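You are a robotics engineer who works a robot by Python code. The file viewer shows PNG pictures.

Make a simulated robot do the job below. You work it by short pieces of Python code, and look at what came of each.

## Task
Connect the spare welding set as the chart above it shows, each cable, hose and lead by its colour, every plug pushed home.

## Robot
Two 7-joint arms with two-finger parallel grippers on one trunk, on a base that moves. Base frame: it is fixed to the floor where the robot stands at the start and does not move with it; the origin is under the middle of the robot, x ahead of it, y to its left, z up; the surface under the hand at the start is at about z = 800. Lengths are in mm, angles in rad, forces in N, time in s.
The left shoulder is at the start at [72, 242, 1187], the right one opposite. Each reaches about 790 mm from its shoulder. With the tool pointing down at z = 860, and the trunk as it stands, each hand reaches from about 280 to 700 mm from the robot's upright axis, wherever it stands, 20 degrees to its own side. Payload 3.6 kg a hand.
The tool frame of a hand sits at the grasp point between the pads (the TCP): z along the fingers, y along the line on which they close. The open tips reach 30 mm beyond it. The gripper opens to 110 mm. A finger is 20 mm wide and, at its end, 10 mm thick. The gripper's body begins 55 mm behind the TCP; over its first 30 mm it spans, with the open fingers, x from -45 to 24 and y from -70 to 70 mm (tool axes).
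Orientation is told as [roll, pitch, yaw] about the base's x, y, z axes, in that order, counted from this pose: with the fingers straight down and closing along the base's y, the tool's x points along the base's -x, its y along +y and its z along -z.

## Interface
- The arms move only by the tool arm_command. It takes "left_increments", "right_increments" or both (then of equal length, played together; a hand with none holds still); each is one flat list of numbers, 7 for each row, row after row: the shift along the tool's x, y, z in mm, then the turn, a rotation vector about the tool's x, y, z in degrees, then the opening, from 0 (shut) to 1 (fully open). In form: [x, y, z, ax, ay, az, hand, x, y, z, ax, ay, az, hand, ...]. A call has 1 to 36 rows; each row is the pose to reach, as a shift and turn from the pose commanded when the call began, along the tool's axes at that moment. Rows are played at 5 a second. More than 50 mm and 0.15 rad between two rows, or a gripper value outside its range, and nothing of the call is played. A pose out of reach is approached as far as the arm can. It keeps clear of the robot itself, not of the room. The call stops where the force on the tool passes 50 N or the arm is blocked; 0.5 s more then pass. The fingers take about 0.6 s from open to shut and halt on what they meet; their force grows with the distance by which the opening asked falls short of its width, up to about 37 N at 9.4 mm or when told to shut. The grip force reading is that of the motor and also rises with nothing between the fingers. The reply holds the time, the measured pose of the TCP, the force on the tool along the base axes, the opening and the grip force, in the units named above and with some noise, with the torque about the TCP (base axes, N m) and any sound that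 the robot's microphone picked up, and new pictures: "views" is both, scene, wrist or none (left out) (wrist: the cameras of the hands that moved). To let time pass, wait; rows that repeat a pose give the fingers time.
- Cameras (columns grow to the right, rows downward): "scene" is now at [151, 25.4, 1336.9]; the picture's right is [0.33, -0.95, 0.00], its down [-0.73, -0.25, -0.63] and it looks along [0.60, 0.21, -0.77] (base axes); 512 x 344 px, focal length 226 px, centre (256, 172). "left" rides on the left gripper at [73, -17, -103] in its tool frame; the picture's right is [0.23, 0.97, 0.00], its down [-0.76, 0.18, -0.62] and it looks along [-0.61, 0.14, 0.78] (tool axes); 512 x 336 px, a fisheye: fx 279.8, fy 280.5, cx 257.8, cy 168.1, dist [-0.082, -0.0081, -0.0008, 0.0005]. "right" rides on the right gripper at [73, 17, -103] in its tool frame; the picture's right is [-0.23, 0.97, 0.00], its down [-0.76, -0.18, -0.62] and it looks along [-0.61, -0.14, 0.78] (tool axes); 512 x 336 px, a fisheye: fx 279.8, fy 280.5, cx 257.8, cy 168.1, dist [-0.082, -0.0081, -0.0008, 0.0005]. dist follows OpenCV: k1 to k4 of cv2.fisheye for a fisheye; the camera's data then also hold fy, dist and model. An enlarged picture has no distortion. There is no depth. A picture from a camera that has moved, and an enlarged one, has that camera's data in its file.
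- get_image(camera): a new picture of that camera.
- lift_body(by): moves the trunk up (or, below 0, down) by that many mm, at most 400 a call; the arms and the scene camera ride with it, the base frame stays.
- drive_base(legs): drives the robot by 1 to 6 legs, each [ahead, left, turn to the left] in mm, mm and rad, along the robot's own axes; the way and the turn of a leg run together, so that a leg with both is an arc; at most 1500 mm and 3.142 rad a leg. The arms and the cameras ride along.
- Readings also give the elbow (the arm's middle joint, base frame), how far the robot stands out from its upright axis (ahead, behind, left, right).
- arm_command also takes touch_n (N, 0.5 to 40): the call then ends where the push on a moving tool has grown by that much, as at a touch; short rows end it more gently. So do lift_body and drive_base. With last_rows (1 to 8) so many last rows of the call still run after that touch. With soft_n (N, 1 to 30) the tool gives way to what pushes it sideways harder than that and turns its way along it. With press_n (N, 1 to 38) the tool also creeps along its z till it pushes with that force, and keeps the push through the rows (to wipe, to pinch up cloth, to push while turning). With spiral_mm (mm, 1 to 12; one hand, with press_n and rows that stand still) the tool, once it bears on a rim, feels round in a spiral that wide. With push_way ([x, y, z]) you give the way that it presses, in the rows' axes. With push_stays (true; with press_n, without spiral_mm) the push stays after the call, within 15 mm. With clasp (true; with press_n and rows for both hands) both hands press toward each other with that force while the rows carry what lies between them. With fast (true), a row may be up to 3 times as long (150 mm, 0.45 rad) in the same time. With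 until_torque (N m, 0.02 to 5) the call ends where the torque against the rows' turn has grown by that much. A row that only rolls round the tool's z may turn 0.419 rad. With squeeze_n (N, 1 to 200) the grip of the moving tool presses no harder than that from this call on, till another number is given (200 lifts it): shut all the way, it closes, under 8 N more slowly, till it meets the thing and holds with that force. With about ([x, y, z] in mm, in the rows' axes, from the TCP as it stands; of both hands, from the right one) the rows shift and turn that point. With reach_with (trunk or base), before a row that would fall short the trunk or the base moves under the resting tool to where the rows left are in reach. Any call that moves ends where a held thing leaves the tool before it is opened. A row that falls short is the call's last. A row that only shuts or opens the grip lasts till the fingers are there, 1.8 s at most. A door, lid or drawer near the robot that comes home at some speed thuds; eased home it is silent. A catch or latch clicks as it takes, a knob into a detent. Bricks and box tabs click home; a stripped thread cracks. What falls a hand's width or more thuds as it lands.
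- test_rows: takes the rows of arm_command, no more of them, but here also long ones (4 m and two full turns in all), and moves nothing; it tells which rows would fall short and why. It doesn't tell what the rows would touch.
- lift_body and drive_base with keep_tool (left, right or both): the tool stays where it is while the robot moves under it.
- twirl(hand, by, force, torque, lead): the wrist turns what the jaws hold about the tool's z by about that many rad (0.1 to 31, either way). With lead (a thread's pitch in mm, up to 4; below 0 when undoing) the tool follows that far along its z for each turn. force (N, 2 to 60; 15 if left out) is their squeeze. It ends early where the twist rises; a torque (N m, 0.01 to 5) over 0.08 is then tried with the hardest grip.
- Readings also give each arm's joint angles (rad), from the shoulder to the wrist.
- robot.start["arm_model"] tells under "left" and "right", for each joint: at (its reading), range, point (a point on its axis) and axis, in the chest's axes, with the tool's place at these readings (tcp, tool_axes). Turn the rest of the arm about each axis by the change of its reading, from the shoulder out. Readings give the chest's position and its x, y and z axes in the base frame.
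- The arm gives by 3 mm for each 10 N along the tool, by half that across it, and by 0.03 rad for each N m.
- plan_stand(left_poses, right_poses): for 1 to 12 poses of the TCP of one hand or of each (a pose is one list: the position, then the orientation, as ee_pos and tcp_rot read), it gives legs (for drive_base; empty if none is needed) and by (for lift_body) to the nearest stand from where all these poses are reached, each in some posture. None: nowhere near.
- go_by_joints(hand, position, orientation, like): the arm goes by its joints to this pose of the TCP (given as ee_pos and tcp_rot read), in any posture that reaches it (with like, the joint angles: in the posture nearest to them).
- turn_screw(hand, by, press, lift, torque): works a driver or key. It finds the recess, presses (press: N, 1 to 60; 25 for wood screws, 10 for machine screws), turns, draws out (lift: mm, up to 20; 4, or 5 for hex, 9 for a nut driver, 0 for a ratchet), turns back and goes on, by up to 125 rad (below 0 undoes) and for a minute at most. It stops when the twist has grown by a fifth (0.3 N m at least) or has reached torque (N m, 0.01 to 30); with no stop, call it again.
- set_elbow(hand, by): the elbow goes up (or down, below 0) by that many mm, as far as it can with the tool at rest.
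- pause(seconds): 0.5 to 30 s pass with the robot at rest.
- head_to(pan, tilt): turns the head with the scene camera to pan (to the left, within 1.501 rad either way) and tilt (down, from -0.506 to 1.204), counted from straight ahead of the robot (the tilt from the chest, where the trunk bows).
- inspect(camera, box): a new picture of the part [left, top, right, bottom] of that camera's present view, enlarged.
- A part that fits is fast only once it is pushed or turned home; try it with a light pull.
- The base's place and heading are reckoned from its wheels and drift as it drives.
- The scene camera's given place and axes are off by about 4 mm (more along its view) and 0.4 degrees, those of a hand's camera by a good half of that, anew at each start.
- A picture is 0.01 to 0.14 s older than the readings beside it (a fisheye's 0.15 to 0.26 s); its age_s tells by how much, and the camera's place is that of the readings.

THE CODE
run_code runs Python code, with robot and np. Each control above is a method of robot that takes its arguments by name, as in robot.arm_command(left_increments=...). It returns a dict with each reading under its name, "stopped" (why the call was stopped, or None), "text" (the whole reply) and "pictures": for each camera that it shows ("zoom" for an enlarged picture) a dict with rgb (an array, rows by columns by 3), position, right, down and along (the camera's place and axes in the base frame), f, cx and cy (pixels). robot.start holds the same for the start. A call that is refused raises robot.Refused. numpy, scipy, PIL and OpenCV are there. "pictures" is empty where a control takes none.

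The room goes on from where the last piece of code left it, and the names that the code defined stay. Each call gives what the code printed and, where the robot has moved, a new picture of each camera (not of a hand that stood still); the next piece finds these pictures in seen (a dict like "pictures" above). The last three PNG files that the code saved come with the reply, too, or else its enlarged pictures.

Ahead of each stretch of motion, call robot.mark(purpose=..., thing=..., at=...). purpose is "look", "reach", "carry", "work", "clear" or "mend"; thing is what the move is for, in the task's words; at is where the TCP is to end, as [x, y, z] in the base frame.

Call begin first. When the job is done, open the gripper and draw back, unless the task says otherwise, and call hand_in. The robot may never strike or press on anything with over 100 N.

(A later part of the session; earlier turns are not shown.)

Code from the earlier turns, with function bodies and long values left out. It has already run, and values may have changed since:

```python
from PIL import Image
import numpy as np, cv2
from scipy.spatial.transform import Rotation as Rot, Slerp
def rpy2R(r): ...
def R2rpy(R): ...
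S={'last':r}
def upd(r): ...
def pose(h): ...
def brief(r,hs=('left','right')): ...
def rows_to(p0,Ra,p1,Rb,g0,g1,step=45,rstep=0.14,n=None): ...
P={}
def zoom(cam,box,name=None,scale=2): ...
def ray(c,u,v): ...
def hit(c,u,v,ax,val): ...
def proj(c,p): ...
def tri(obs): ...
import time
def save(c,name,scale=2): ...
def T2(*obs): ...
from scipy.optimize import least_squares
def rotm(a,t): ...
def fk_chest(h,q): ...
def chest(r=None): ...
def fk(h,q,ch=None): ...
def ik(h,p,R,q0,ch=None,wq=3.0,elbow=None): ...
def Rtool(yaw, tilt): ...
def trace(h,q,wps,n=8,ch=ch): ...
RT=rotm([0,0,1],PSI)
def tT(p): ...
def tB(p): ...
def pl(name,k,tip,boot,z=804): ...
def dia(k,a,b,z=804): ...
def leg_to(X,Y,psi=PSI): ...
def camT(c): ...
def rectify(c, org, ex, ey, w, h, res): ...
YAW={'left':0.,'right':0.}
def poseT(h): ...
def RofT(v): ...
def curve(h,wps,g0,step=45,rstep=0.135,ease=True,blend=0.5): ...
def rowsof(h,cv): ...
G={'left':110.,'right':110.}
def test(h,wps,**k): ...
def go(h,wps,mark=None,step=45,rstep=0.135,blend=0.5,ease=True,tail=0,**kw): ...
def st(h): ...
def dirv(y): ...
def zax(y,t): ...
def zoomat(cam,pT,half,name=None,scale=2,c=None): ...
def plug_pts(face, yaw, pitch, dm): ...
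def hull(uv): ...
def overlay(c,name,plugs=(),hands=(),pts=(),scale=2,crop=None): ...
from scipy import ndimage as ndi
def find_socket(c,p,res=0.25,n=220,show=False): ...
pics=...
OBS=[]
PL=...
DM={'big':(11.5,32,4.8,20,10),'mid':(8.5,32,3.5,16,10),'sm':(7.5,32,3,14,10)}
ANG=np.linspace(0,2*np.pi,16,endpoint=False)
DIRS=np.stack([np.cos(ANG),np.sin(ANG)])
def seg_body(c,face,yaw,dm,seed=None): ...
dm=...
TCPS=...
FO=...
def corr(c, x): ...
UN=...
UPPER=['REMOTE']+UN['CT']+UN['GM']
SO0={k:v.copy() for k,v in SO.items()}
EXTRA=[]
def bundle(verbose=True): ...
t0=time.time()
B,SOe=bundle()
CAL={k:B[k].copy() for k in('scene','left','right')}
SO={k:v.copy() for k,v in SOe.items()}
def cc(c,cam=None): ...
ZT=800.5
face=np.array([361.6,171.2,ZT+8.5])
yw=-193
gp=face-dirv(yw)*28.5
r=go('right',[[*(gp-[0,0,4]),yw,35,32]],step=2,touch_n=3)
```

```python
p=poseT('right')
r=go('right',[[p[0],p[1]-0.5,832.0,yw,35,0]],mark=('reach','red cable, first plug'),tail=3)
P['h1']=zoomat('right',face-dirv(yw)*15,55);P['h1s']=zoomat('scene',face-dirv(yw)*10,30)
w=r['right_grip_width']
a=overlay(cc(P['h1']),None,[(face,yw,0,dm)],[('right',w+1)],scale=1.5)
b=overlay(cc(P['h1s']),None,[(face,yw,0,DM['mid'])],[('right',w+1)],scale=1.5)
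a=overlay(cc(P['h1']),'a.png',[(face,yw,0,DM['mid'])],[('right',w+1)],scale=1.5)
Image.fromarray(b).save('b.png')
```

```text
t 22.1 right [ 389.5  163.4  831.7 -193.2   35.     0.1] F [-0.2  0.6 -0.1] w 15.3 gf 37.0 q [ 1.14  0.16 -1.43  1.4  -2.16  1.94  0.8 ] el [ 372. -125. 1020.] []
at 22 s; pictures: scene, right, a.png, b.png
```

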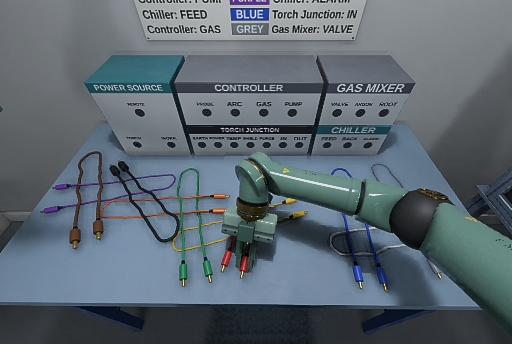

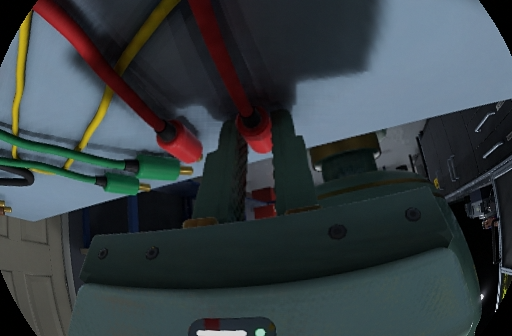

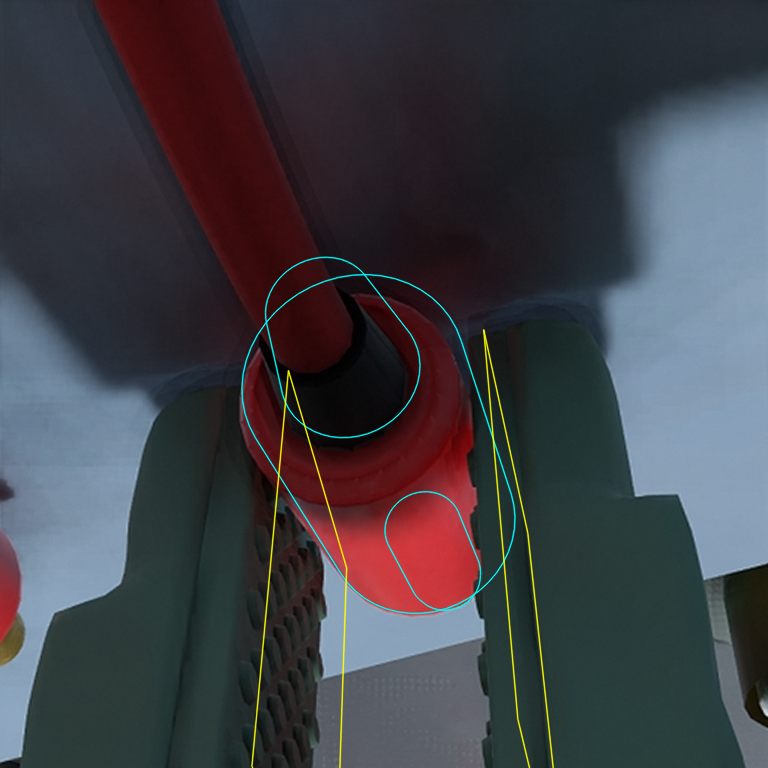

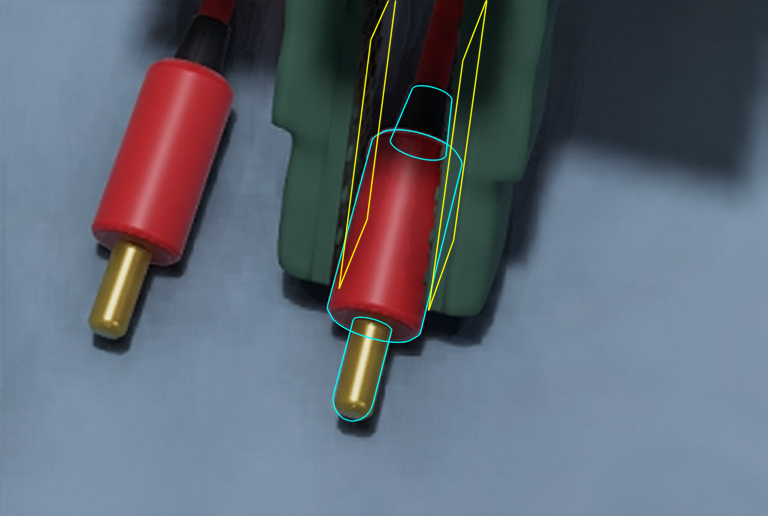

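```python
print(P['h1']['position'],P['h1']['tcp']['right'])
for i in range(4):
    x=robot.get_image(camera='right');print(list(x.keys()) if i==0 else '',x['text'][:300],x['pictures']['right']['position'],x['pictures']['right']['along'].tolist())
```

```text
[475.6 202.5 875.6] (array([357.2, 225.4, 831.7]), array([ 0.001, -0.611,  3.077]))
['stopped', 'text', 'taken', 'pictures'] taken [475.6 202.5 875.6] [-0.935, 0.2021, -0.2914]
 taken [475.6 202.5 875.6] [-0.935, 0.2021, -0.2914]
 taken [475.6 202.5 875.6] [-0.935, 0.2021, -0.2914]
 taken [475.6 202.5 875.6] [-0.935, 0.2021, -0.2914]
at 22 s; pictures: none, as the robot has not moved
```

```python
LOG=[]
def camtcp(h):
    c=robot.get_image(camera=h)['pictures'][h];p,R=pose(h)
    A=np.stack([c['right'],c['down'],c['along']],1)
    LOG.append((h,R.T@(c['position']-p),R.T@A));return c
camtcp('right');print(LOG[-1][1])
s=SO['BACK'];YP=-0.5
end=[s[0]-15-16-28,s[1]+0.5,s[2]+23.2,YP,35,0]
wps=[[398,162,910,yw,35,0],[480,-20,975,-110,35,0],[620,-150,890,-5,35,0],end]
cv=test('right',wps)
r=go('right',wps,mark=('carry','red cable to Chiller BACK'))
camtcp('right');print(LOG[-1][1])
P['i1']=zoomat('right',s,80)
v=poseT('right');fc=v[:3]+dirv(v[3])*28-[0,0,23.2]
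overlay(cc(P['i1']),'a.png',[(fc,v[3],v[4]-35,(8.5,30.5,3.5,16,10))],[('right',17)],pts=[SO[n] for n in('FEED','BACK','ALARM')]);
```

```text
[  72.802   15.314 -104.573]
28 rows every row is in reach
t 28.2 right [ 678.7 -150.   872.5   -0.4   35.1    0.1] F [ 0.3  0.  -0.5] w 15.2 gf 36.9 q [ 1.76  0.7  -2.19  1.44 -2.33  0.72 -2.12] el [ 364. -280. 1182.] []
[  71.987   16.403 -105.123]
at 28 s; pictures: scene, right, a.png
```

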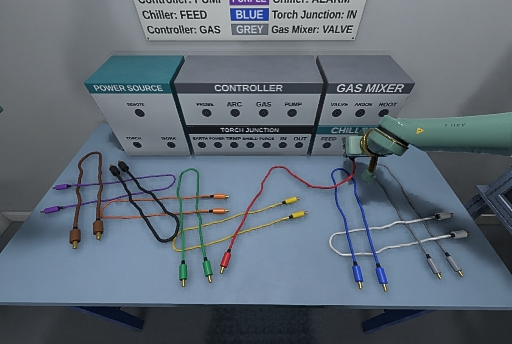

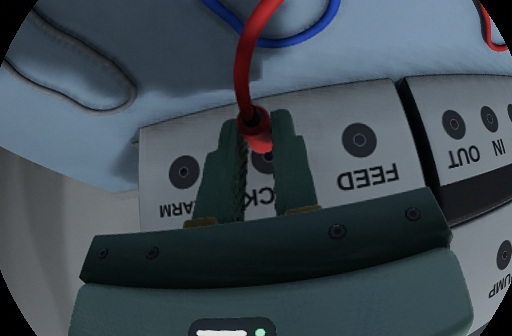

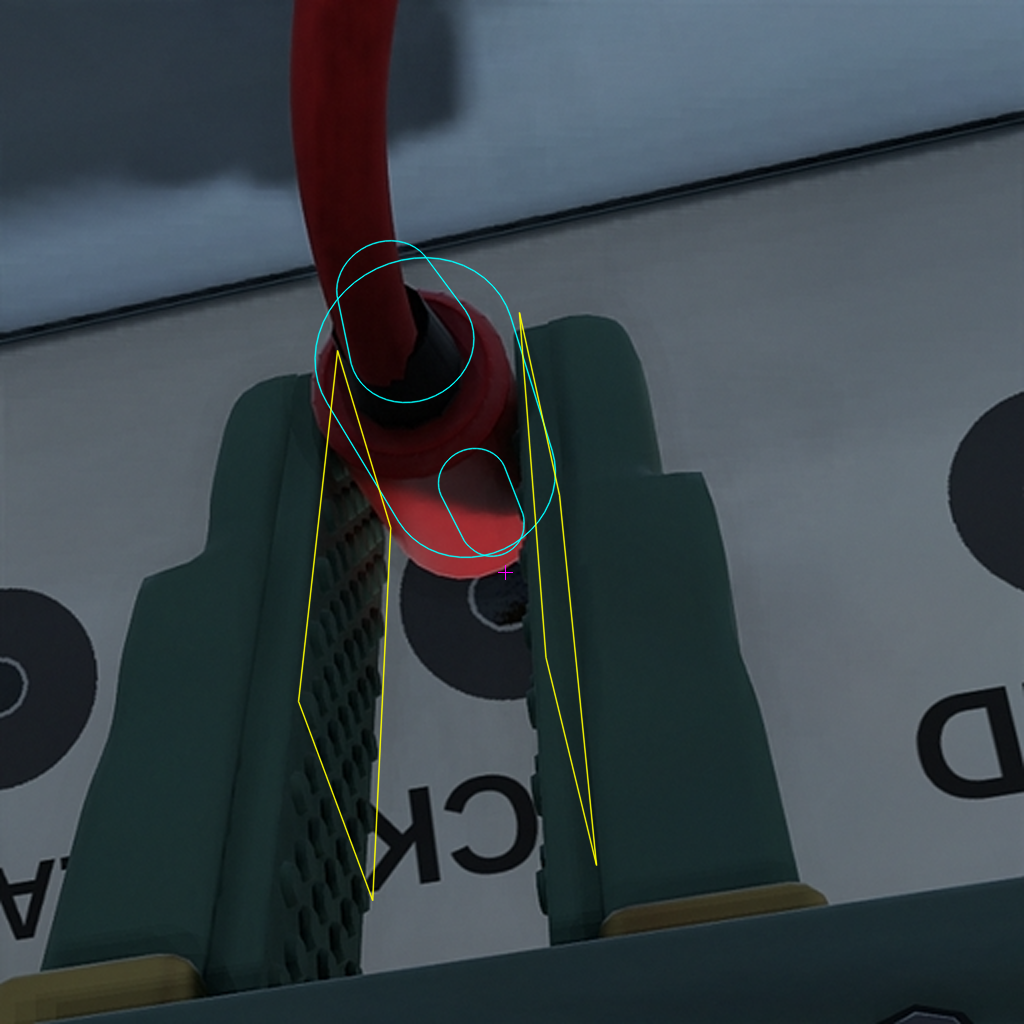

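```python
v=poseT('right')
r=go('right',[[v[0]+8,v[1]-1.5,v[2],YP,35,0],[v[0]+34,v[1]-1.7,v[2],YP,35,0]],mark=('work','red plug into Chiller BACK'),step=4,touch_n=6)
camtcp('right');print(LOG[-1][1],r['right_moment'])
for k,c,rr in(('start',robot.start['pictures']['right'],robot.start),):
    print(rpy2R(rr['right_tcp_rot']).T@(c['position']-np.array(rr['right_ee_pos'])))
    print(rpy2R(rr['left_tcp_rot']).T@(robot.start['pictures']['left']['position']-np.array(rr['left_ee_pos'])))
p_,rp_=P['g1']['tcp']['right'];print(rpy2R(rp_).T@(P['g1']['position']-p_))
```

```text
t 30.4 right [ 701.7 -151.   873.    -0.5   35.1    0.2] F [0.4 0.2 1.2] w 15.2 gf 36.8 q [ 1.74  0.64 -2.18  1.31 -2.2   0.68 -2.23] el [ 373. -269. 1175.] ["stopped in row 9 (right hand): the force on the tool changed by as much as was asked; the commanded pose now lies on the row's line, as far along as the tool got"]
[  71.013   16.962 -101.962] [0.03, -0.04, 0.02]
[  74.004   17.104 -104.009]
[  71.718  -18.032 -103.482]
[  72.903   17.142 -104.004]
at 30 s; pictures: scene, right
```

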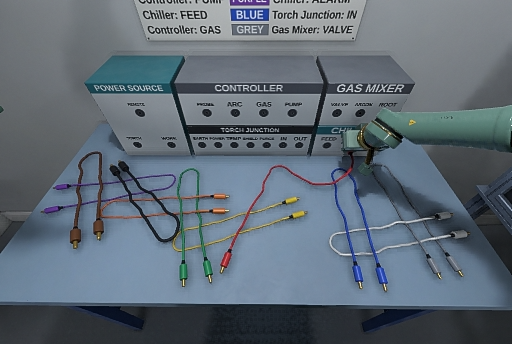

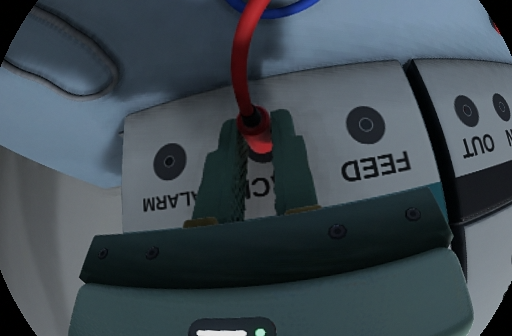

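```python
P['j1']=zoomat('right',SO['FEED'],45);P['j2']=zoomat('right',SO['ALARM'],45);P['j3']=zoomat('right',SO['OUT'],40)
for k,n in(('j1','FEED'),('j2','ALARM'),('j3','OUT'),('j3','IN')):
    o=find_socket(cc(P[k]),SO[n]);print(n,None if o is None else (o[1]-SO[n],o[2],o[3]))
P['j0']=zoomat('right',[730,-151,849],55)
v=poseT('right');fc=v[:3]+dirv(v[3])*28-[0,0,23.2]
overlay(cc(P['j0']),'a.png',[(fc,v[3],v[4]-35,(8.5,30.5,3.5,16,10))],[('right',17)],pts=[SO[n] for n in('FEED','BACK','ALARM')],scale=1.5);
c=robot.get_image(camera='left')['pictures']['left'];print(proj(c,tB(SO['BACK'])))
```

```text
FEED (array([ 0.   , -1.05 ,  0.805]), np.float64(12.674910723728777), np.float64(0.09366150799329621))
ALARM (array([0.   , 1.959, 0.438]), np.float64(12.672835073897295), np.float64(0.07304946695618156))
OUT (array([ 0.   , -2.346,  1.159]), np.float64(12.745955364614293), np.float64(0.09197385132112401))
IN (array([ 0.   , -2.94 ,  1.314]), np.float64(12.7657978270792), np.float64(0.0934748741200437))
[[  3.988 123.573]]
at 30 s; pictures: a.png
```

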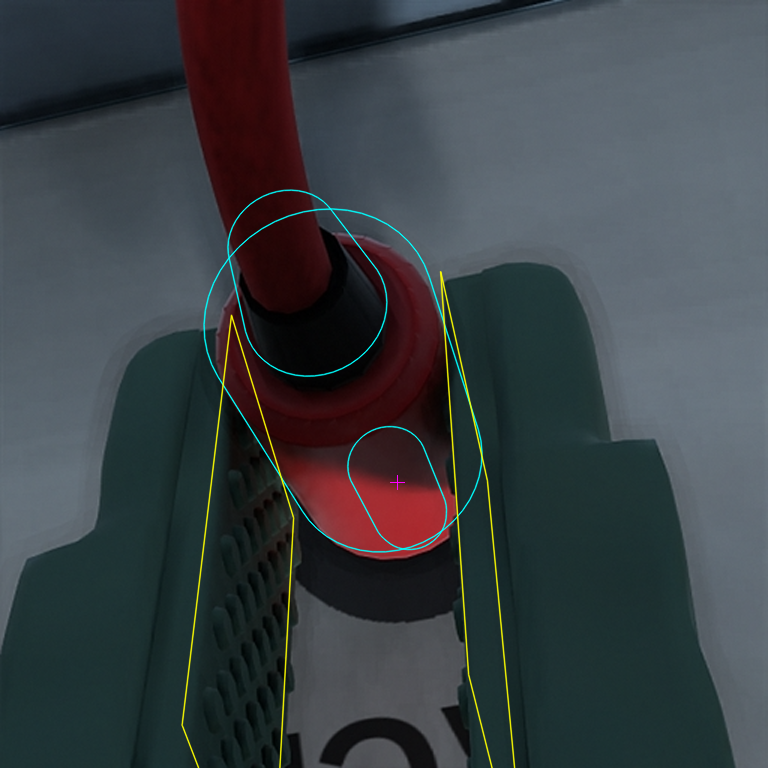

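```python
v=poseT('right')
r=go('right',[[v[0]+14,v[1]-0.1,v[2],YP,35,0]],mark=('work','red plug home in Chiller BACK'),step=2,touch_n=18)
print(r['text'][r['text'].find('right_ee_pos'):])
P['j0']=zoomat('right',[730,-151,849],55,'a.png',scale=1)
```

```text
t 32.9 right [ 706.3 -151.8  871.8   -0.4   34.7    0.2] F [-6.3  0.9  4.2] w 15.2 gf 36.8 q [ 1.73  0.62 -2.17  1.26 -2.14  0.67 -2.28] el [ 377. -264. 1176.] ['heard: snap', "stopped in row 9 (right hand): the force on the tool changed by as much as was asked; the commanded pose now lies on the row's line, as far along as the tool got"]
right_ee_pos: [721.7, -33.1, 871.8]
right_tcp_rot: [0.004, -0.605, 0.158]
right_contact_force: [-6.4, -0.2, 4.2]
right_moment: [0.02, -0.04, 0.08]
right_grip_width: 15.2
right_grip_force: 36.8
right_joint angles: [1.73, 0.621, -2.171, 1.264, -2.138, 0.672, -2.285]
right_elbow: [415.8, -197.7, 1176.0]
right joints allow a turn about the tool's z of: [5.934, -0.873]
trunk travel left (down, up): [-304.0, 459.0]
robot x, y, heading: [13.2, 143.1, 0.163]
stands out: [696.0, 300.0, 593.0, 480.0]
chest position: [64.5, 153.1, 1191.3]
chest axes: [[0.9759, 0.1642, -0.1435], [-0.166, 0.9861, -0.0004], [0.1415, 0.0242, 0.9896]]
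head pan, tilt: [0.002, 0.852]
heard: snap
stops so far: 1
stopped in row 9 (right hand): the force on the tool changed by as much as was asked; the commanded pose now lies on the row's line, as far along as the tool got
at 33 s; pictures: scene, right, a.png
```

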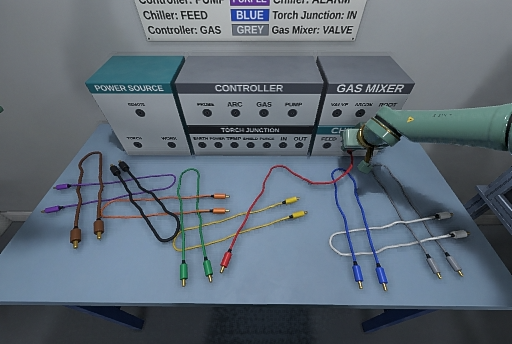

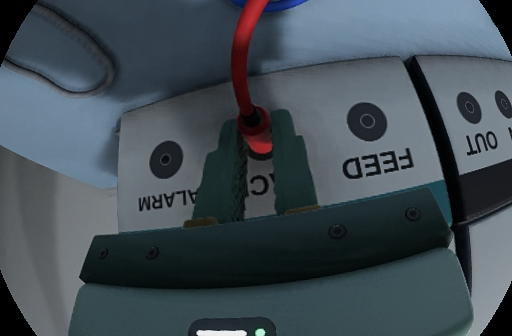

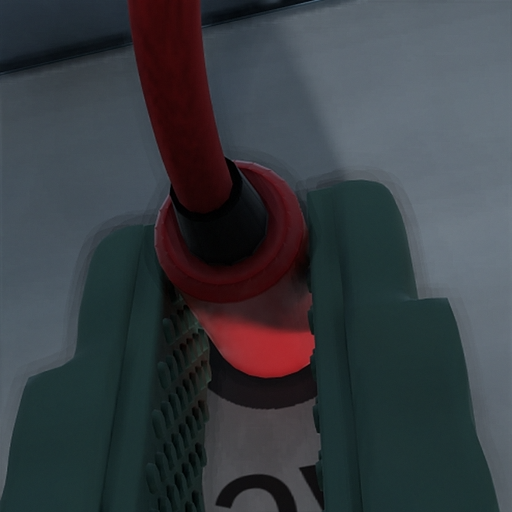

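```python
def way(h,d): return [float(x) for x in pose(h)[1].T@tB(d)]
robot.mark(purpose='work',thing='red plug home in Chiller BACK',at=[float(x) for x in pose('right')[0]])
r=upd(robot.arm_command(right_increments=[0,0,0,0,0,0,0]*4,press_n=20,push_way=way('right',dirv(YP))));st('right')
v=poseT('right')
r=go('right',[[v[0]-5,v[1],v[2],YP,35,0]],mark=('work','light pull on red plug'),step=1,touch_n=4)
```

```text
t 33.8 right [ 706.5 -151.6  871.9   -0.7   34.4   -0.1] F [-18.7   1.7   3.9] w 15.2 gf 37.4 q [ 1.73  0.61 -2.17  1.25 -2.12  0.68 -2.3 ] el [ 381. -260. 1174.] []
t 35.5 right [ 706.1 -151.7  871.4   -0.7   35.4    0.1] F [-7.3  2.4  3.5] w 15.2 gf 36.9 q [ 1.73  0.62 -2.17  1.27 -2.17  0.67 -2.25] el [ 378. -266. 1173.] []
at 35 s; pictures: scene
```

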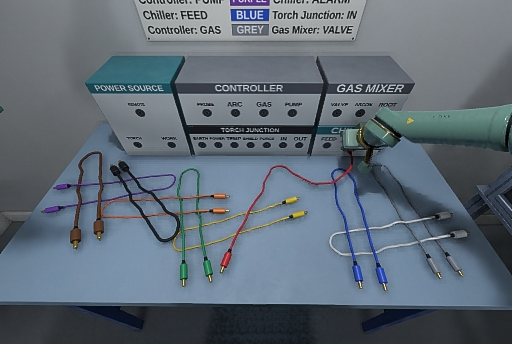

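```python
v=poseT('right')
r=go('right',[[v[0]-6,v[1],v[2],YP,35,0]],mark=('work','light pull on red plug'),step=1,touch_n=4)
```

```text
t 37.4 right [ 707.8 -151.8  871.7   -0.3   35.7    0.2] F [-0.   2.9  1.8] w 15.2 gf 37.3 q [ 1.73  0.63 -2.17  1.28 -2.19  0.66 -2.24] el [ 376. -264. 1175.] ["stopped in row 7 (right hand): the force on the tool changed by as much as was asked; the commanded pose now lies on the row's line, as far along as the tool got"]
at 37 s; pictures: scene
```

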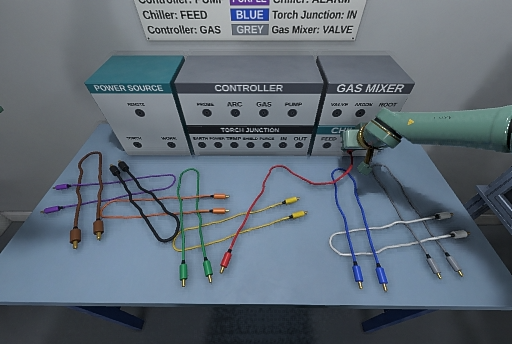

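```python
from scipy.optimize import minimize
def sil_pts(ct,face,yaw,pitch,dm,ds=2.0):
    b,pn,bo,_=plug_pts(face,yaw,pitch,dm);H=[hull(proj(ct,q)) for q in(b,pn,bo)];out=[]
    for i,hh in enumerate(H):
        cl=np.vstack([hh,hh[:1]]).astype(float);d=np.diff(cl,axis=0);L=np.linalg.norm(d,axis=1);s=np.concatenate([[0],np.cumsum(L)])
        t=np.linspace(0,s[-1],[90,50,30][i],endpoint=False);idx=np.clip(np.searchsorted(s,t,side='right')-1,0,len(L)-1)
        pts=cl[idx]+d[idx]*((t-s[idx])/np.maximum(L[idx],1e-9))[:,None];nn=np.stack([d[idx,1],-d[idx,0]],1)/np.maximum(L[idx],1e-9)[:,None]
        keep=np.ones(len(t),bool)
        for j in range(3):
            if j!=i: keep&=np.array([cv2.pointPolygonTest(H[j].reshape(-1,1,2),(float(p[0]),float(p[1])),False)<0 for p in pts])
        out.append(np.hstack([pts,nn])[keep])
    return np.vstack(out)
def grads(c,sg=1.0):
    im=cv2.GaussianBlur(cv2.cvtColor(c['rgb'],cv2.COLOR_RGB2LAB).astype(np.float32)*np.array([0.6,1.5,1.5],np.float32),(0,0),sg)
    return cv2.Sobel(im,cv2.CV_32F,1,0,ksize=3)/8,cv2.Sobel(im,cv2.CV_32F,0,1,ksize=3)/8
def escore(gr,sp,sh):
    u=(sp[None,:,0]+sh[:,None,0]-.5).astype(np.float32);v=(sp[None,:,1]+sh[:,None,1]-.5).astype(np.float32)
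    gx=cv2.remap(gr[0],u,v,cv2.INTER_LINEAR);gy=cv2.remap(gr[1],u,v,cv2.INTER_LINEAR)
    a=np.linalg.norm(gx*sp[None,:,2,None]+gy*sp[None,:,3,None],axis=2);b=np.linalg.norm(gx*sp[None,:,3,None]-gy*sp[None,:,2,None],axis=2)
    return np.sqrt(np.maximum(a-0.7*b,0)).mean(1)
def fitplug(c,xy,yaw,dm,rng=8,yr=12,dims=False):
    ct=camT(c);gr=grads(c,1.3);z=ZT+dm[0];cen=np.array([*xy[:2],z])-dirv(yaw)*dm[1]/2
    J=np.stack([proj(ct,cen+e)[0]-proj(ct,cen)[0] for e in([1,0,0],[0,1,0])],1)
    st_=0.5 if rng<=12 else 1.0
    g=np.arange(-rng,rng+.1,st_);D=np.stack(np.meshgrid(g,g),-1).reshape(-1,2);best=(-1,)
    for y in np.arange(yaw-yr,yaw+yr+.1,2.0):
        s=escore(gr,sil_pts(ct,cen+dirv(y)*dm[1]/2,y,0,dm),D@J.T);i=s.argmax()
        if s[i]>best[0]: best=(s[i],cen+[*D[i],0]+dirv(y)*dm[1]/2,y)
    def cost(x):
        d=dm if not dims else tuple(x[3:]);return -escore(gr,sil_pts(ct,[x[0],x[1],ZT+d[0]],x[2],0,d),np.zeros((1,2)))[0]
    x0=np.array([*best[1][:2],best[2]]+(list(dm) if dims else []))
    s=minimize(cost,x0,method='Nelder-Mead',options=dict(initial_simplex=np.vstack([x0,x0+np.eye(len(x0))*0.6]),xatol=0.05,fatol=1e-3,maxfev=500 if dims else 120))
    d=dm if not dims else tuple(s.x[3:])
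    return np.array([s.x[0],s.x[1],ZT+d[0]]),s.x[2],-s.fun,d
def tile(c,pg,size=256,half=50):
    im=overlay(c,None,[pg],scale=2);ct=camT(c);cen=pg[0]-dirv(pg[1])*pg[3][1]/2;u,v=proj(ct,cen)[0]*2
    k=half*2*ct['f']/((cen-ct['position'])@ct['along']);M=np.array([[size/(2*k),0,size/2-u*size/(2*k)],[0,size/(2*k),size/2-v*size/(2*k)]])
    return cv2.warpAffine(im,M,(size,size),flags=cv2.INTER_AREA)
DM['mid']=(8.5,30.5,3.5,16,10);DM['sm']=(7.5,30.5,3,14,10);DM['big']=(11.5,30.5,4.8,19,10)
ts=[]
for n,xy,y,cl in[('redL',(375.5,213.5),167,'mid'),('blR',(337.7,-136.3),178,'mid'),('yeF',(559,27.8),-71,'sm'),('orN',(519,225.7),-90,'sm'),('brownL',(430,585),-152,'big'),('gyL',(362,-268),-176,'sm'),('whN',(462,-380),-85,'mid'),('blackR',(690,575),45,'big')]:
    c=cc(zoomat('scene',[*xy,809]-dirv(y)*15,26))
    f,yy,sc,d=fitplug(c,xy,y,DM[cl],dims=True,rng=10);print(n,np.round(f,1),round(yy,1),round(sc,2),np.round(d,1));ts.append(tile(c,(f,yy,0,d)))
Image.fromarray(np.vstack([np.hstack(ts[:4]),np.hstack(ts[4:])])).save('a.png')
```

```text
redL [372.2 216.3 808.8] 162.6 3.46 [ 8.3 31.8  3.5 15.6 10.4]
blR [ 337.9 -135.8  808.9] 176.9 3.2 [ 8.4 30.4  3.5 16.   9.9]
yeF [558.1  29.3 807.9] -71.4 3.59 [ 7.4 31.7  2.8 12.1 10.6]
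orN [519.5 226.9 808. ] -90.2 3.6 [ 7.5 31.   2.7 13.1 10.4]
brownL [431.3 584.1 812.1] -154.0 2.55 [11.6 31.5  4.3 20.1 11. ]
gyL [ 359.4 -264.4  807.9] -176.7 2.56 [ 7.4 30.4  2.7 14.  10.5]
whN [ 452.1 -380.5  808.9] -82.5 2.8 [ 8.4 31.   3.4 14.8  5.2]
blackR [692.5 574.3 811.7] 44.3 2.37 [11.2 30.1  4.3 20.  10.4]
at 37 s; pictures: a.png
```

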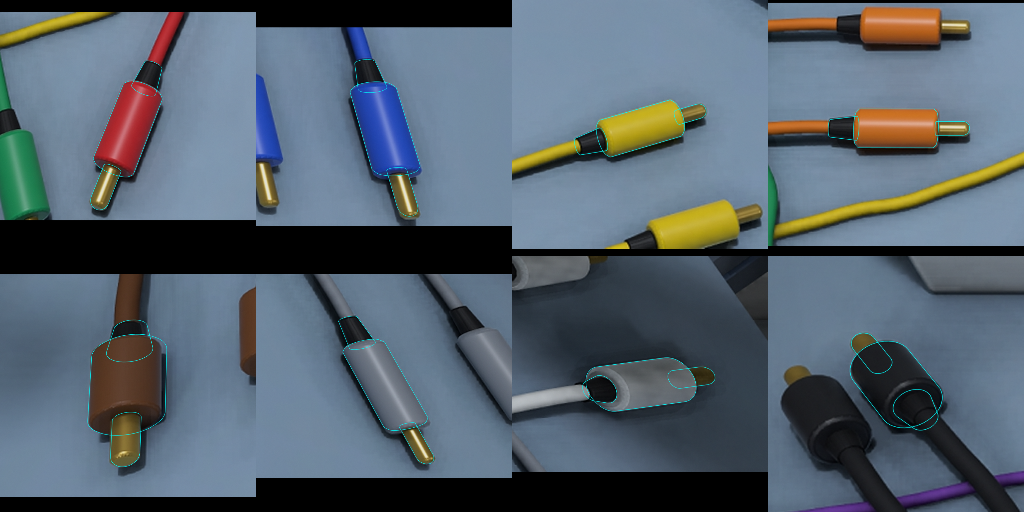

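```python
DM={'mid':(8.5,30.5,3.5,16,10),'sm':(7.5,30.5,2.8,13,10),'big':(11.3,30.5,4.5,20,10)}
MOUNT={'right':(np.array([72.9,17.0,-103.9]),None),'left':(np.array([72.9,-17.0,-103.9]),None)}
def nomaxes(s):
    a=np.array([-0.61,-0.14*s,0.78]);rr=np.array([-0.23*s,0.97,0]);return a,rr
As=[l[2] for l in LOG]+[rpy2R(robot.start['right_tcp_rot']).T@np.stack([robot.start['pictures']['right'][k] for k in('right','down','along')],1),rpy2R(P['g1']['tcp']['right'][1]).T@np.stack([P['g1'][k] for k in('right','down','along')],1)]
Ar=Rot.from_matrix(np.array(As)).mean().as_matrix();print(Ar, [np.round(Rot.from_matrix(Ar.T@a).as_rotvec()*1e3,1) for a in As])
My=np.diag([1,-1,1]);Al=My@Ar@np.diag([-1,1,1])
MOUNT={'right':(np.array([72.9,17.0,-103.9]),Ar),'left':(np.array([72.9,-17.0,-103.9]),Al)}
def handcam(c,h):
    # camera rigidly on the TCP reading
    p,rp=c['tcp'][h];R=rpy2R(rp);d=dict(c);o,A=MOUNT[h];d['position']=p+R@o;d['right'],d['down'],d['along']=(R@A).T
    return corr(d,CAL[h])
def fit_panel(c,names,rng=5):
    ct=camT(c);g=cv2.GaussianBlur(np.log(c['rgb'].astype(np.float32).mean(2)+8),(0,0),1.0)
    gx=cv2.Sobel(g,cv2.CV_32F,1,0)/8;gy=cv2.Sobel(g,cv2.CV_32F,0,1)/8
    t=np.linspace(0,2*np.pi,72,endpoint=False);C=np.stack([0*t,np.cos(t),np.sin(t)],1)
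    base=np.vstack([SO[n]+C*12.85 for n in names]);out=np.vstack([SO[n]+C*13.85 for n in names])
    nn=proj(ct,out)-proj(ct,base);nn/=np.linalg.norm(nn,axis=1)[:,None]
    def sc(d):
        uv=(proj(ct,base+d)-.5).astype(np.float32)
        a=cv2.remap(gx,uv[None,:,0],uv[None,:,1],cv2.INTER_LINEAR)[0];b=cv2.remap(gy,uv[None,:,0],uv[None,:,1],cv2.INTER_LINEAR)[0]
        return np.maximum(a*nn[:,0]+b*nn[:,1]-0.7*np.abs(a*nn[:,1]-b*nn[:,0]),0).sum()
    gg=np.arange(-rng,rng+.1,0.5);best=max((sc(np.array([dx,y,z])),dx,y,z) for dx in(-3,0,3) for y in gg for z in gg)
    x0=np.array(best[1:],float)
    s=minimize(lambda x:-sc(x)*(1-0.01*(x[0]/2)**2),x0,method='Nelder-Mead',options=dict(initial_simplex=np.vstack([x0,x0+np.eye(3)*0.5]),xatol=0.03,fatol=1e-3))
    return s.x,-s.fun
def fit_inhand(c,h,dm,a0=28.5,b0=None,tilt=35):
    # plug in the hand: returns along, lateral, below (from the TCP), with the axis level at the given tilt
    ct=camT(c);gr=grads(c,1.2);p,rp=c['tcp'][h];R=RT.T@rpy2R(rp);p=tT(p)
    ax=R@np.array([-np.cos(np.radians(tilt)),0,np.sin(np.radians(tilt))]);up=R@np.array([-np.sin(np.radians(tilt)),0,-np.cos(np.radians(tilt))]);lat=R[:,1]
    yaw=np.degrees(np.arctan2(ax[1],ax[0]));pit=np.degrees(np.arcsin(ax[2]))
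    def pts(x):
        f=p+ax*a0+lat*x[0]-up*x[1];b,pn,bo,_=plug_pts(f,yaw,pit+x[2],dm)
        hh=hull(proj(ct,b));cl=np.vstack([hh,hh[:1]]).astype(float);d=np.diff(cl,axis=0);L=np.linalg.norm(d,axis=1);s=np.concatenate([[0],np.cumsum(L)])
        t=np.linspace(0,s[-1],120,endpoint=False);idx=np.clip(np.searchsorted(s,t,side='right')-1,0,len(L)-1)
        return np.hstack([cl[idx]+d[idx]*((t-s[idx])/np.maximum(L[idx],1e-9))[:,None],np.stack([d[idx,1],-d[idx,0]],1)/np.maximum(L[idx],1e-9)[:,None]]),f
    b0=b0 or 31.7-dm[0]
    cost=lambda x:-escore(gr,pts(x)[0],np.zeros((1,2)))[0]
    best=min((cost([y,b,pp]),y,b,pp) for y in(-1,-.5,0,.5,1) for b in np.arange(b0-3,b0+3.1,.5) for pp in(-4,-2,0,2,4))
    x0=np.array(best[1:],float);s=minimize(cost,x0,method='Nelder-Mead',options=dict(initial_simplex=np.vstack([x0,x0+np.eye(3)*0.3]),xatol=0.03,fatol=1e-3))
    return s.x,(pts(s.x)[1],yaw,pit+s.x[2],dm),-s.fun
def nbrs(n): return [m for m in SO if abs(SO[m][1]-SO[n][1])<115 and abs(SO[m][2]-SO[n][2])<20]
def circles(names,d):
    t=np.linspace(0,2*np.pi,8,endpoint=False);return [SO[n]+d+np.array([0,np.cos(a),np.sin(a)])*13 for n in names for a in t]+[SO[n]+d for n in names]
def align(h,n,cl,name='a.png',a0=28.5,tilt=35):
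    v=poseT(h);fc=v[:3]+dirv(v[3])*(a0-10)-[0,0,22]
    cw=handcam(zoomat(h,fc,125),h);cp=handcam(zoomat(h,fc,50),h)
    d,s1=fit_panel(cw,nbrs(n));x,pg,s2=fit_inhand(cp,h,DM[cl],a0=a0,tilt=tilt)
    tgt=SO[n]+d;ax=dirv(pg[1])*np.cos(np.radians(pg[2]))+[0,0,np.sin(np.radians(pg[2]))]
    tipc=pg[0]+ax*DM[cl][3]*0.6;e=tgt-tipc;gap=e@dirv(YP);e=e-gap*dirv(YP)
    print('panel shift',np.round(d,1),'sc %.1f'%s1,'| in hand lat,below,pitch',np.round(x,1),'sc %.1f'%s2,'| plug yaw,pitch %.1f %.1f'%(pg[1],pg[2]),'| move',np.round(e,1),'face gap %.1f'%((tgt-pg[0])@dirv(YP)))
    a=overlay(cw,None,[],pts=circles(nbrs(n),d),scale=1);b=overlay(cp,None,[pg],pts=circles([n],d),scale=1)
    Image.fromarray(np.hstack([a,b])).save(name)
    return e,(tgt-pg[0])@dirv(YP),pg
e,gap,pg=align('right','BACK','mid')
```

```text
[[-0.227 -0.761 -0.608]
 [ 0.974 -0.177 -0.143]
 [ 0.001 -0.624  0.781]] [array([-0. ,  0.9,  0.2]), array([-1.5,  0.1, -0.6]), array([-0.1,  0.9, -0. ]), array([ 0.2,  0.4, -0.5]), array([ 1.4, -2.3,  0.9])]
panel shift [ 1.6 -0.7 -0.8] sc 49.0 | in hand lat,below,pitch [-0.1 23.3 -2.4] sc 2.0 | plug yaw,pitch -0.2 -1.7 | move [-0.  -0.2 -0.5] face gap 1.8
at 37 s; pictures: a.png
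```

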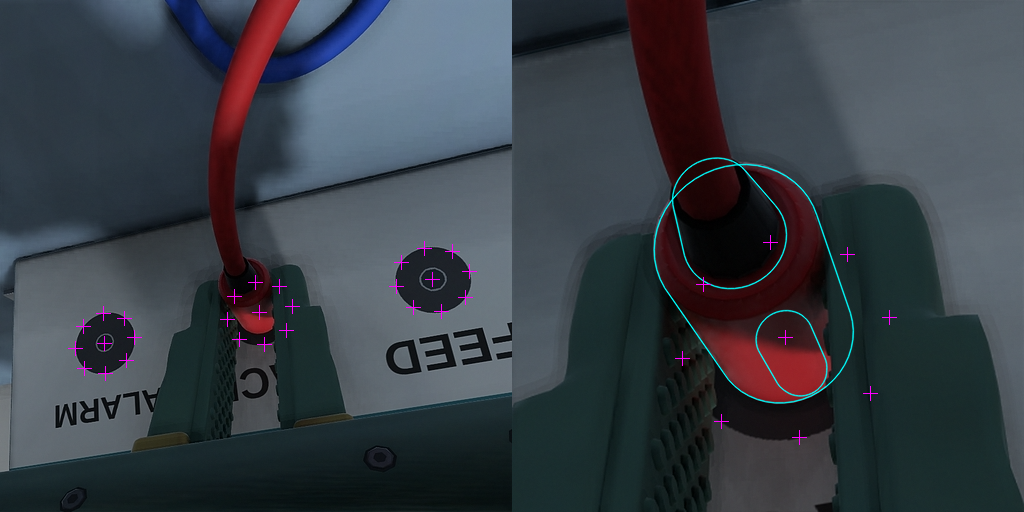

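```python
def curve(h,wps,g0,step=47,rstep=0.143,ease=True,blend=0.5,slow=None,slow0=None,start=None):
    s0=poseT(h) if start is None else start
    W=[np.array([*s0,g0])]+[np.array([*w[:5],0,w[5]],float) for w in wps]
    pts=[W[0]]
    for i in range(1,len(W)-1):
        fa=1.0*blend if i==1 else 0.5; fb=1.0*blend if i==len(W)-2 else 0.5
        a=W[i]+(W[i-1]-W[i])*fa;b=W[i]+(W[i+1]-W[i])*fb
        l=pts[-1];pts+=[l*(1-t)+a*t for t in np.linspace(0,1,16)[1:]]
        pts+=[(1-t)**2*a+2*t*(1-t)*W[i]+t*t*b for t in np.linspace(0,1,31)[1:]]
    l=pts[-1];pts+=[l*(1-t)+W[-1]*t for t in np.linspace(0,1,31)[1:]]
    pts=np.array(pts);d=np.diff(pts,axis=0);dl=np.linalg.norm(d[:,:3],axis=1);cum=np.cumsum(dl)
    stp=np.full(len(dl),float(step))
    if slow: stp=np.minimum(stp,slow[1]+(step-slow[1])*np.clip((cum[-1]-cum)/slow[0],0,1))
    if slow0: stp=np.minimum(stp,slow0[1]+(step-slow0[1])*np.clip(cum/slow0[0],0,1))
    ds=np.maximum(dl/stp,np.radians(np.linalg.norm(d[:,3:6],axis=1))/rstep)+1e-9
    s=np.concatenate([[0],np.cumsum(ds)]);L=s[-1]
    w0=0.6 if ease and not slow0 and L>1.5 else 1;w1=0.5 if ease and not slow and L>1.5 else 1
    n=int(max(1,np.ceil(L+2-w0-w1)));w=np.ones(n);w[0]=w0;w[-1]=w1
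    t=np.cumsum(w)/w.sum()*L
    return np.array([[np.interp(x,s,pts[:,j]) for j in range(7)] for x in t])
def play(h,cv,mark=None,**kw):
    if mark: robot.mark(purpose=mark[0],thing=mark[1],at=[round(float(x),1) for x in tB(cv[-1][:3])])
    r=upd(robot.arm_command(**{h+'_increments':rowsof(h,cv)},**kw));G[h]=cv[-1][6];YAW[h]=cv[-1][3]
    st(h);return r
def ok(h,cv):
    t=robot.test_rows(**{h+'_increments':rowsof(h,cv)})['text']
    if 'every row is in reach' not in t: print(len(cv),'rows:',t);return False
    return True
def go(h,wps,mark=None,step=47,rstep=0.143,blend=0.5,ease=True,slow=None,slow0=None,grip=None,check=True,**kw):
    if grip is not None:
        cv=np.vstack([[*poseT(h),grip],curve(h,wps,grip,step,rstep,ease,blend,slow,slow0)])
    else: cv=curve(h,wps,G[h],step,rstep,ease,blend,slow,slow0)
    assert len(cv)<=36,len(cv)
    if check: assert ok(h,cv),'out of reach'
    return play(h,cv,mark,**kw)
PG={}
def measure(n,xy,yaw,cl,cam='scene',rng=8,yr=12,name=None,half=26):
    c=zoomat(cam,[*xy[:2],809]-dirv(yaw)*15,half);c=cc(c) if cam=='scene' else handcam(c,cam)
    f,y,sc,d=fitplug(c,xy,yaw,DM[cl],rng=rng,yr=yr);PG[n]=(f,y,cl);print(n,np.round(f,1),'yaw %.1f sc %.2f'%(y,sc))
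    t=tile(c,(f,y,0,d),size=320,half=60)
    if name: Image.fromarray(t).save(name)
    return t
A0=29.5;INH={}
def grasp_pose(n,yawref,tilt=35,clear=1.5):
    f,y,cl=PG[n];y+=360*np.round((yawref-y)/360);t=np.radians(tilt)
    a0=10*np.cos(t)+30*np.sin(t)+4.1
    gp=f-dirv(y)*a0;gp[2]=ZT+30*np.cos(t)+10*np.sin(t)+clear
    return gp,y,2*DM[cl][0]+15
def reach(h,n,thing,via,yawref,tilt=35,back=85,w=None):
    gp,y,w0=grasp_pose(n,yawref,tilt);w=w or w0;pre=gp-zax(y,tilt)*back
    r=go(h,via+[[*pre,y,tilt,w],[*gp,y,tilt,w]],mark=('reach',thing),slow=(70,12))
    v=poseT(h);f=PG[n][0];d=f-v[:3]
    INH[h]=dict(n=n,cl=PG[n][2],a=d@dirv(y),b=-d[2],tilt=tilt);print('along %.1f lat %.1f below %.1f'%(d@dirv(y),d@dirv(y+90),-d[2]))
    return r
def release(h,thing,back=55,w=None,extra=[]):
    v=poseT(h);w=w or S['last'][h+'_grip_width']+12
    return go(h,[[*(v[:3]-zax(v[3],v[4])*back),v[3],v[4],w]]+extra,mark=('clear',thing),grip=w,slow0=(50,15))
def standoff(h,n,gap=14):
    I=INH[h];s=SO[n];p=s-dirv(YP)*(gap+DM[I['cl']][3]+I['a']);p[2]=s[2]+I['b'];return [*p,YP,I['tilt'],0]
release('right','red plug in Chiller BACK')
measure('redL',(372.2,216.3),162.6,'mid')
reach('right','redL','red cable, second plug',[[530,20,975,-100,35,32]],-197)
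c=handcam(zoomat('right',PG['redL'][0],60),'right')
overlay(c,'a.png',[(PG['redL'][0],PG['redL'][1],0,DM['mid'])],scale=1);
```

```text
t 38.9 right [ 675.6 -150.1  916.1   -0.3   35.3   -0. ] F [-0.2 -0.1 -0.6] w 27.2 gf 0.1 q [ 1.87  0.74 -2.2   1.53 -2.27  0.79 -2.19] el [ 354. -292. 1207.] []
redL [373.4 215.8 809. ] yaw 162.5 sc 3.17
t 44.6 right [ 403.   205.6  830.7 -197.7   35.2    0.5] F [0.5 0.  0.4] w 31.6 gf 0.2 q [ 1.14  0.02 -1.4   1.23 -2.18  1.92  0.84] el [ 373.  -79. 1020.] []
along 31.3 lat -0.7 below 21.7
at 45 s; pictures: scene, right, a.png
```

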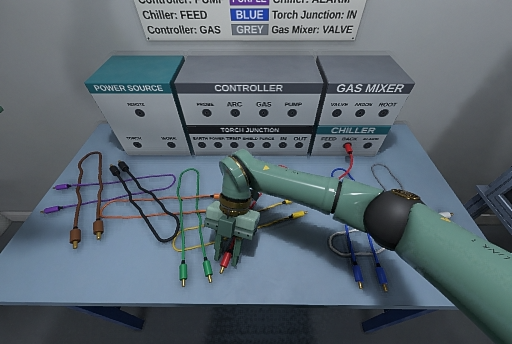

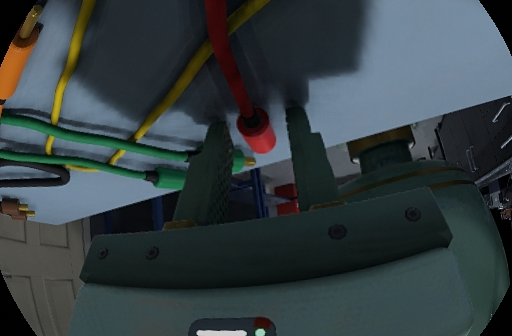

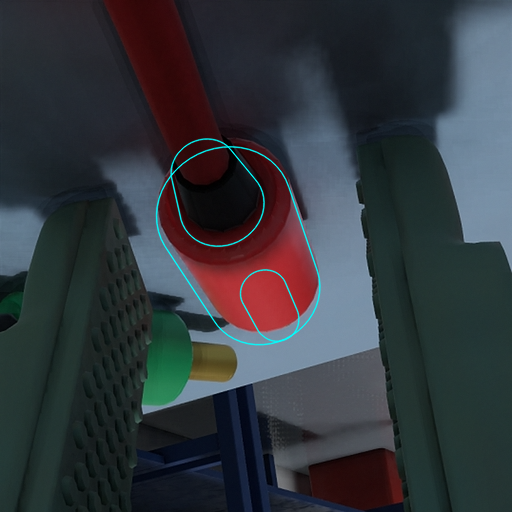

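```python
def carry(h,n,thing,via,gap=14,**k):
    I=INH[h];I['b']=0.5*I['b']+0.5*(30*np.cos(np.radians(I['tilt']))+10*np.sin(np.radians(I['tilt']))+1.5-DM[I['cl']][0]);I['a']=0.5*I['a']+0.5*(10*np.cos(np.radians(I['tilt']))+30*np.sin(np.radians(I['tilt']))+4.1)
    r=go(h,via+[standoff(h,n,gap)],mark=('carry',thing),grip=0 if G[h]>0 else None,slow=(60,15),slow0=(40,20),**k)
    return look(h,n)
def look(h,n):
    I=INH[h];e,g,pg=align(h,n,I['cl'],a0=I['a']+1,tilt=I['tilt']);I.update(e=e,gap=g,pg=pg,sock=n);return e
carry('right','OUT','red cable to Torch Junction OUT',[[415,200,935,-197,35,0],[540,130,1020,-100,35,0],[650,25,975,-3,35,0]]);
```

```text
t 51.1 right [677.2   1.4 872.2  -1.1  35.1  -0. ] F [0.7 0.4 0. ] w 15.5 gf 37.2 q [ 1.73  0.37 -2.13  1.41 -2.45  0.97 -1.91] el [ 411. -191. 1176.] []
panel shift [ 2.5 -1.6 -2.1] sc 57.2 | in hand lat,below,pitch [-0.2 23.9 -1.7] sc 2.0 | plug yaw,pitch -1.1 -1.6 | move [ 0.   1.1 -1.3] face gap 32.1
at 51 s; pictures: scene, right, a.png
```

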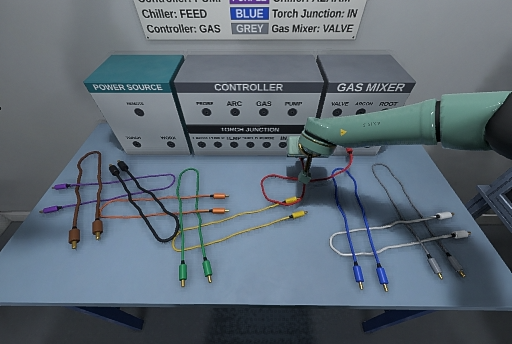

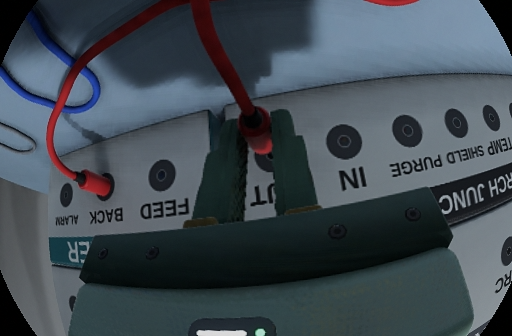

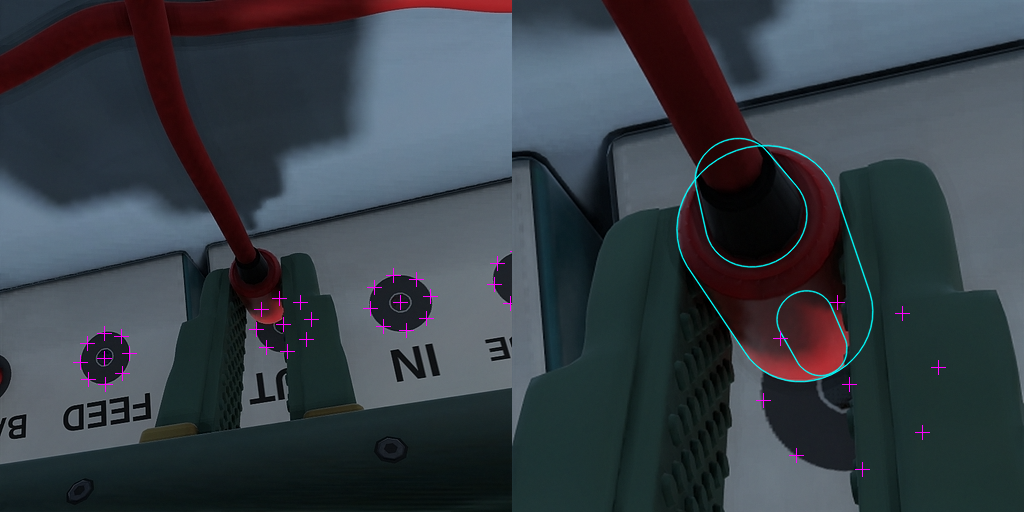

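```python
BIAS={'right':np.array([0,0.2,0.5]),'left':np.zeros(3)}
def keep(h,dps,mark,step=5,grip=None,**kw):
    # pure shifts (table frame) from the commanded pose, orientation kept
    v=poseT(h);pts=[np.zeros(3)]+[np.array(d,float) for d in dps];cv=[]
    for a,b in zip(pts[:-1],pts[1:]):
        n=int(max(1,np.ceil(np.linalg.norm(b-a)/step)));cv+=[[*(v[:3]+a+(b-a)*(i+1)/n),*v[3:6],G[h] if grip is None else grip] for i in range(n)]
    return play(h,np.array(cv),mark,**kw)
def insert(h,thing,force=18,over=9):
    I=INH[h];e=I['e']+BIAS[h];d=dirv(YP);x0=poseT(h)[0];g=I['gap']-1.8
    r=keep(h,[e+d*5,e+d*(g+over)],('work',thing+' pushed home'),step=4.5,touch_n=force)
    x1=poseT(h)[0];print('went %.1f of %.1f'%(x1-x0,g),'snap' in r['text']);I['xhome']=x1;I['xgoal']=x0+g
    return 'snap' in r['text'] and x1-x0>g-3
def pull(h,thing):
    r=keep(h,[-dirv(YP)*9],('work','light pull on '+thing),step=1.8,touch_n=4)
    x=poseT(h)[0];good=r['stopped'] is not None and x>INH[h]['xhome']-2.5;print('held' if good else 'CHECK','moved %.1f'%(x-INH[h]['xhome']));return good
if insert('right','red plug in Torch Junction OUT'): pull('right','red plug')
```

```text
t 53.8 right [708.1   4.3 873.1  -0.6  35.1  -0.4] F [-7.  -3.3  2.4] w 15.5 gf 36.2 q [ 1.7   0.31 -2.1   1.23 -2.32  0.91 -2.05] el [ 415. -172. 1162.] ['heard: snap', "stopped in row 10 (right hand): the force on the tool changed by as much as was asked; the commanded pose now lies on the row's line, as far along as the tool got"]
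went 30.9 of 30.3 True
t 55.0 right [708.    4.2 872.9  -0.6  35.2  -0.2] F [ 2.3  0.  -1.5] w 15.5 gf 37.5 q [ 1.7   0.31 -2.11  1.24 -2.34  0.91 -2.04] el [ 415. -172. 1166.] ["stopped in row 4 (right hand): the force on the tool changed by as much as was asked; the commanded pose now lies on the row's line, as far along as the tool got"]
held moved -0.1
at 55 s; pictures: scene, right
```

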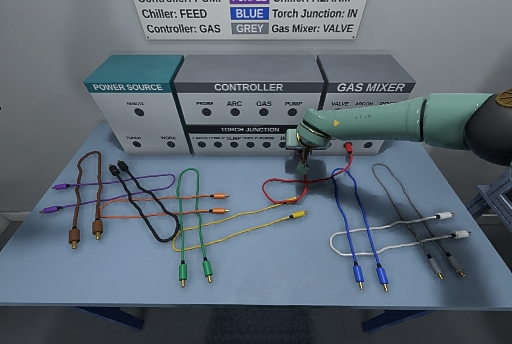

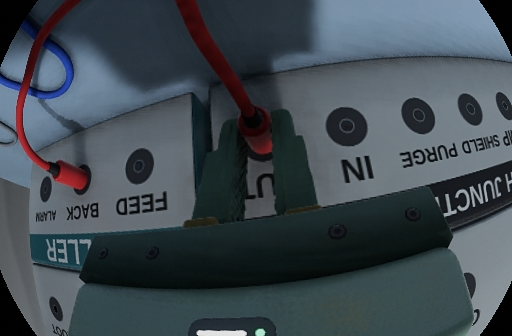

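```python
release('right','red plug in Torch Junction OUT')
measure('blR',(337.9,-135.8),177,'mid')
reach('right','blR','blue hose, first plug',[[520,-90,965,-95,35,32]],-183)
c=handcam(zoomat('right',PG['blR'][0],60),'right')
a=overlay(c,None,[(PG['blR'][0],PG['blR'][1],0,DM['mid'])],scale=1)
z=zoomat('scene',[600,60,805],70)
Image.fromarray(np.hstack([a[84:428],z['rgb']])).save('a.png')
```

```text
t 56.5 right [674.4   3.5 917.8  -0.7  35.3  -0.1] F [-0.1  0.1  1. ] w 27.3 gf 0.1 q [ 1.84  0.4  -2.12  1.5  -2.39  1.02 -1.96] el [ 405. -200. 1205.] []
blR [ 338.  -135.7  809. ] yaw 176.9 sc 3.17
t 61.9 right [ 368.3 -138.2  830.8 -183.2   35.1   -0.1] F [ 0.8  0.4 -0.4] w 31.8 gf 0.0 q [ 1.36  0.94 -1.76  1.79 -1.99  1.86  0.28] el [ 299. -334. 1110.] []
along 30.5 lat -0.8 below 21.8
at 62 s; pictures: scene, right, a.png
```

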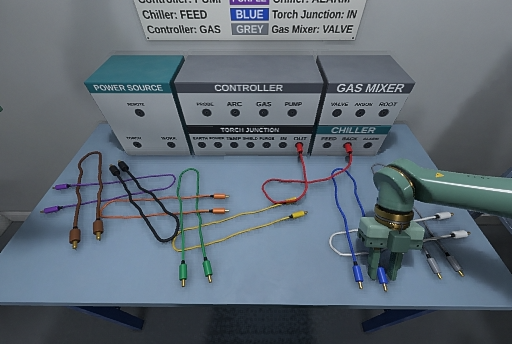

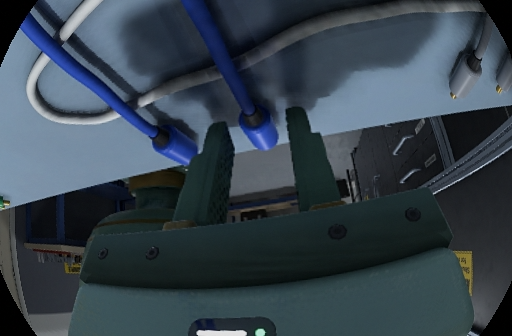

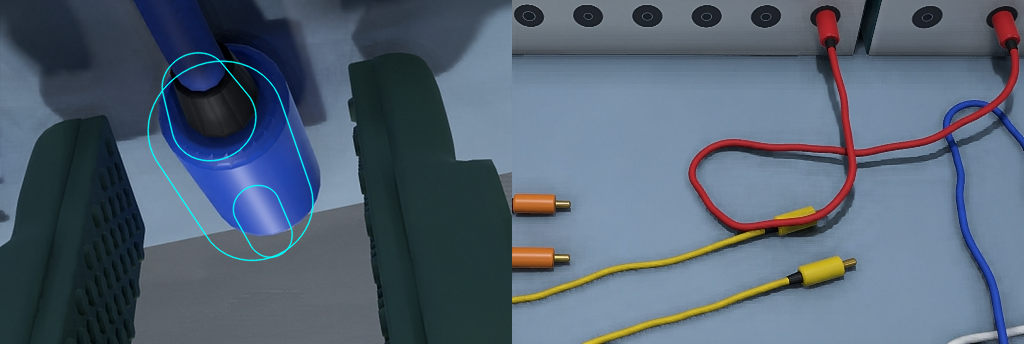

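```python
c=cc(zoomat('scene',PG['blR'][0]+[15,0,5],26))
f,y,sc,d=fitplug(c,PG['blR'][0],177,DM['mid']);print(f,y,sc)
overlay(c,'a.png',[(f,y,0,DM['mid'])],[('right',32)],scale=1.5)
camtcp('right');print(LOG[-1][1])
```

```text
[ 336.453 -135.646  809.   ] 176.7308240236933 2.795220850462143
[  73.691   16.495 -103.559]
at 62 s; pictures: a.png
```

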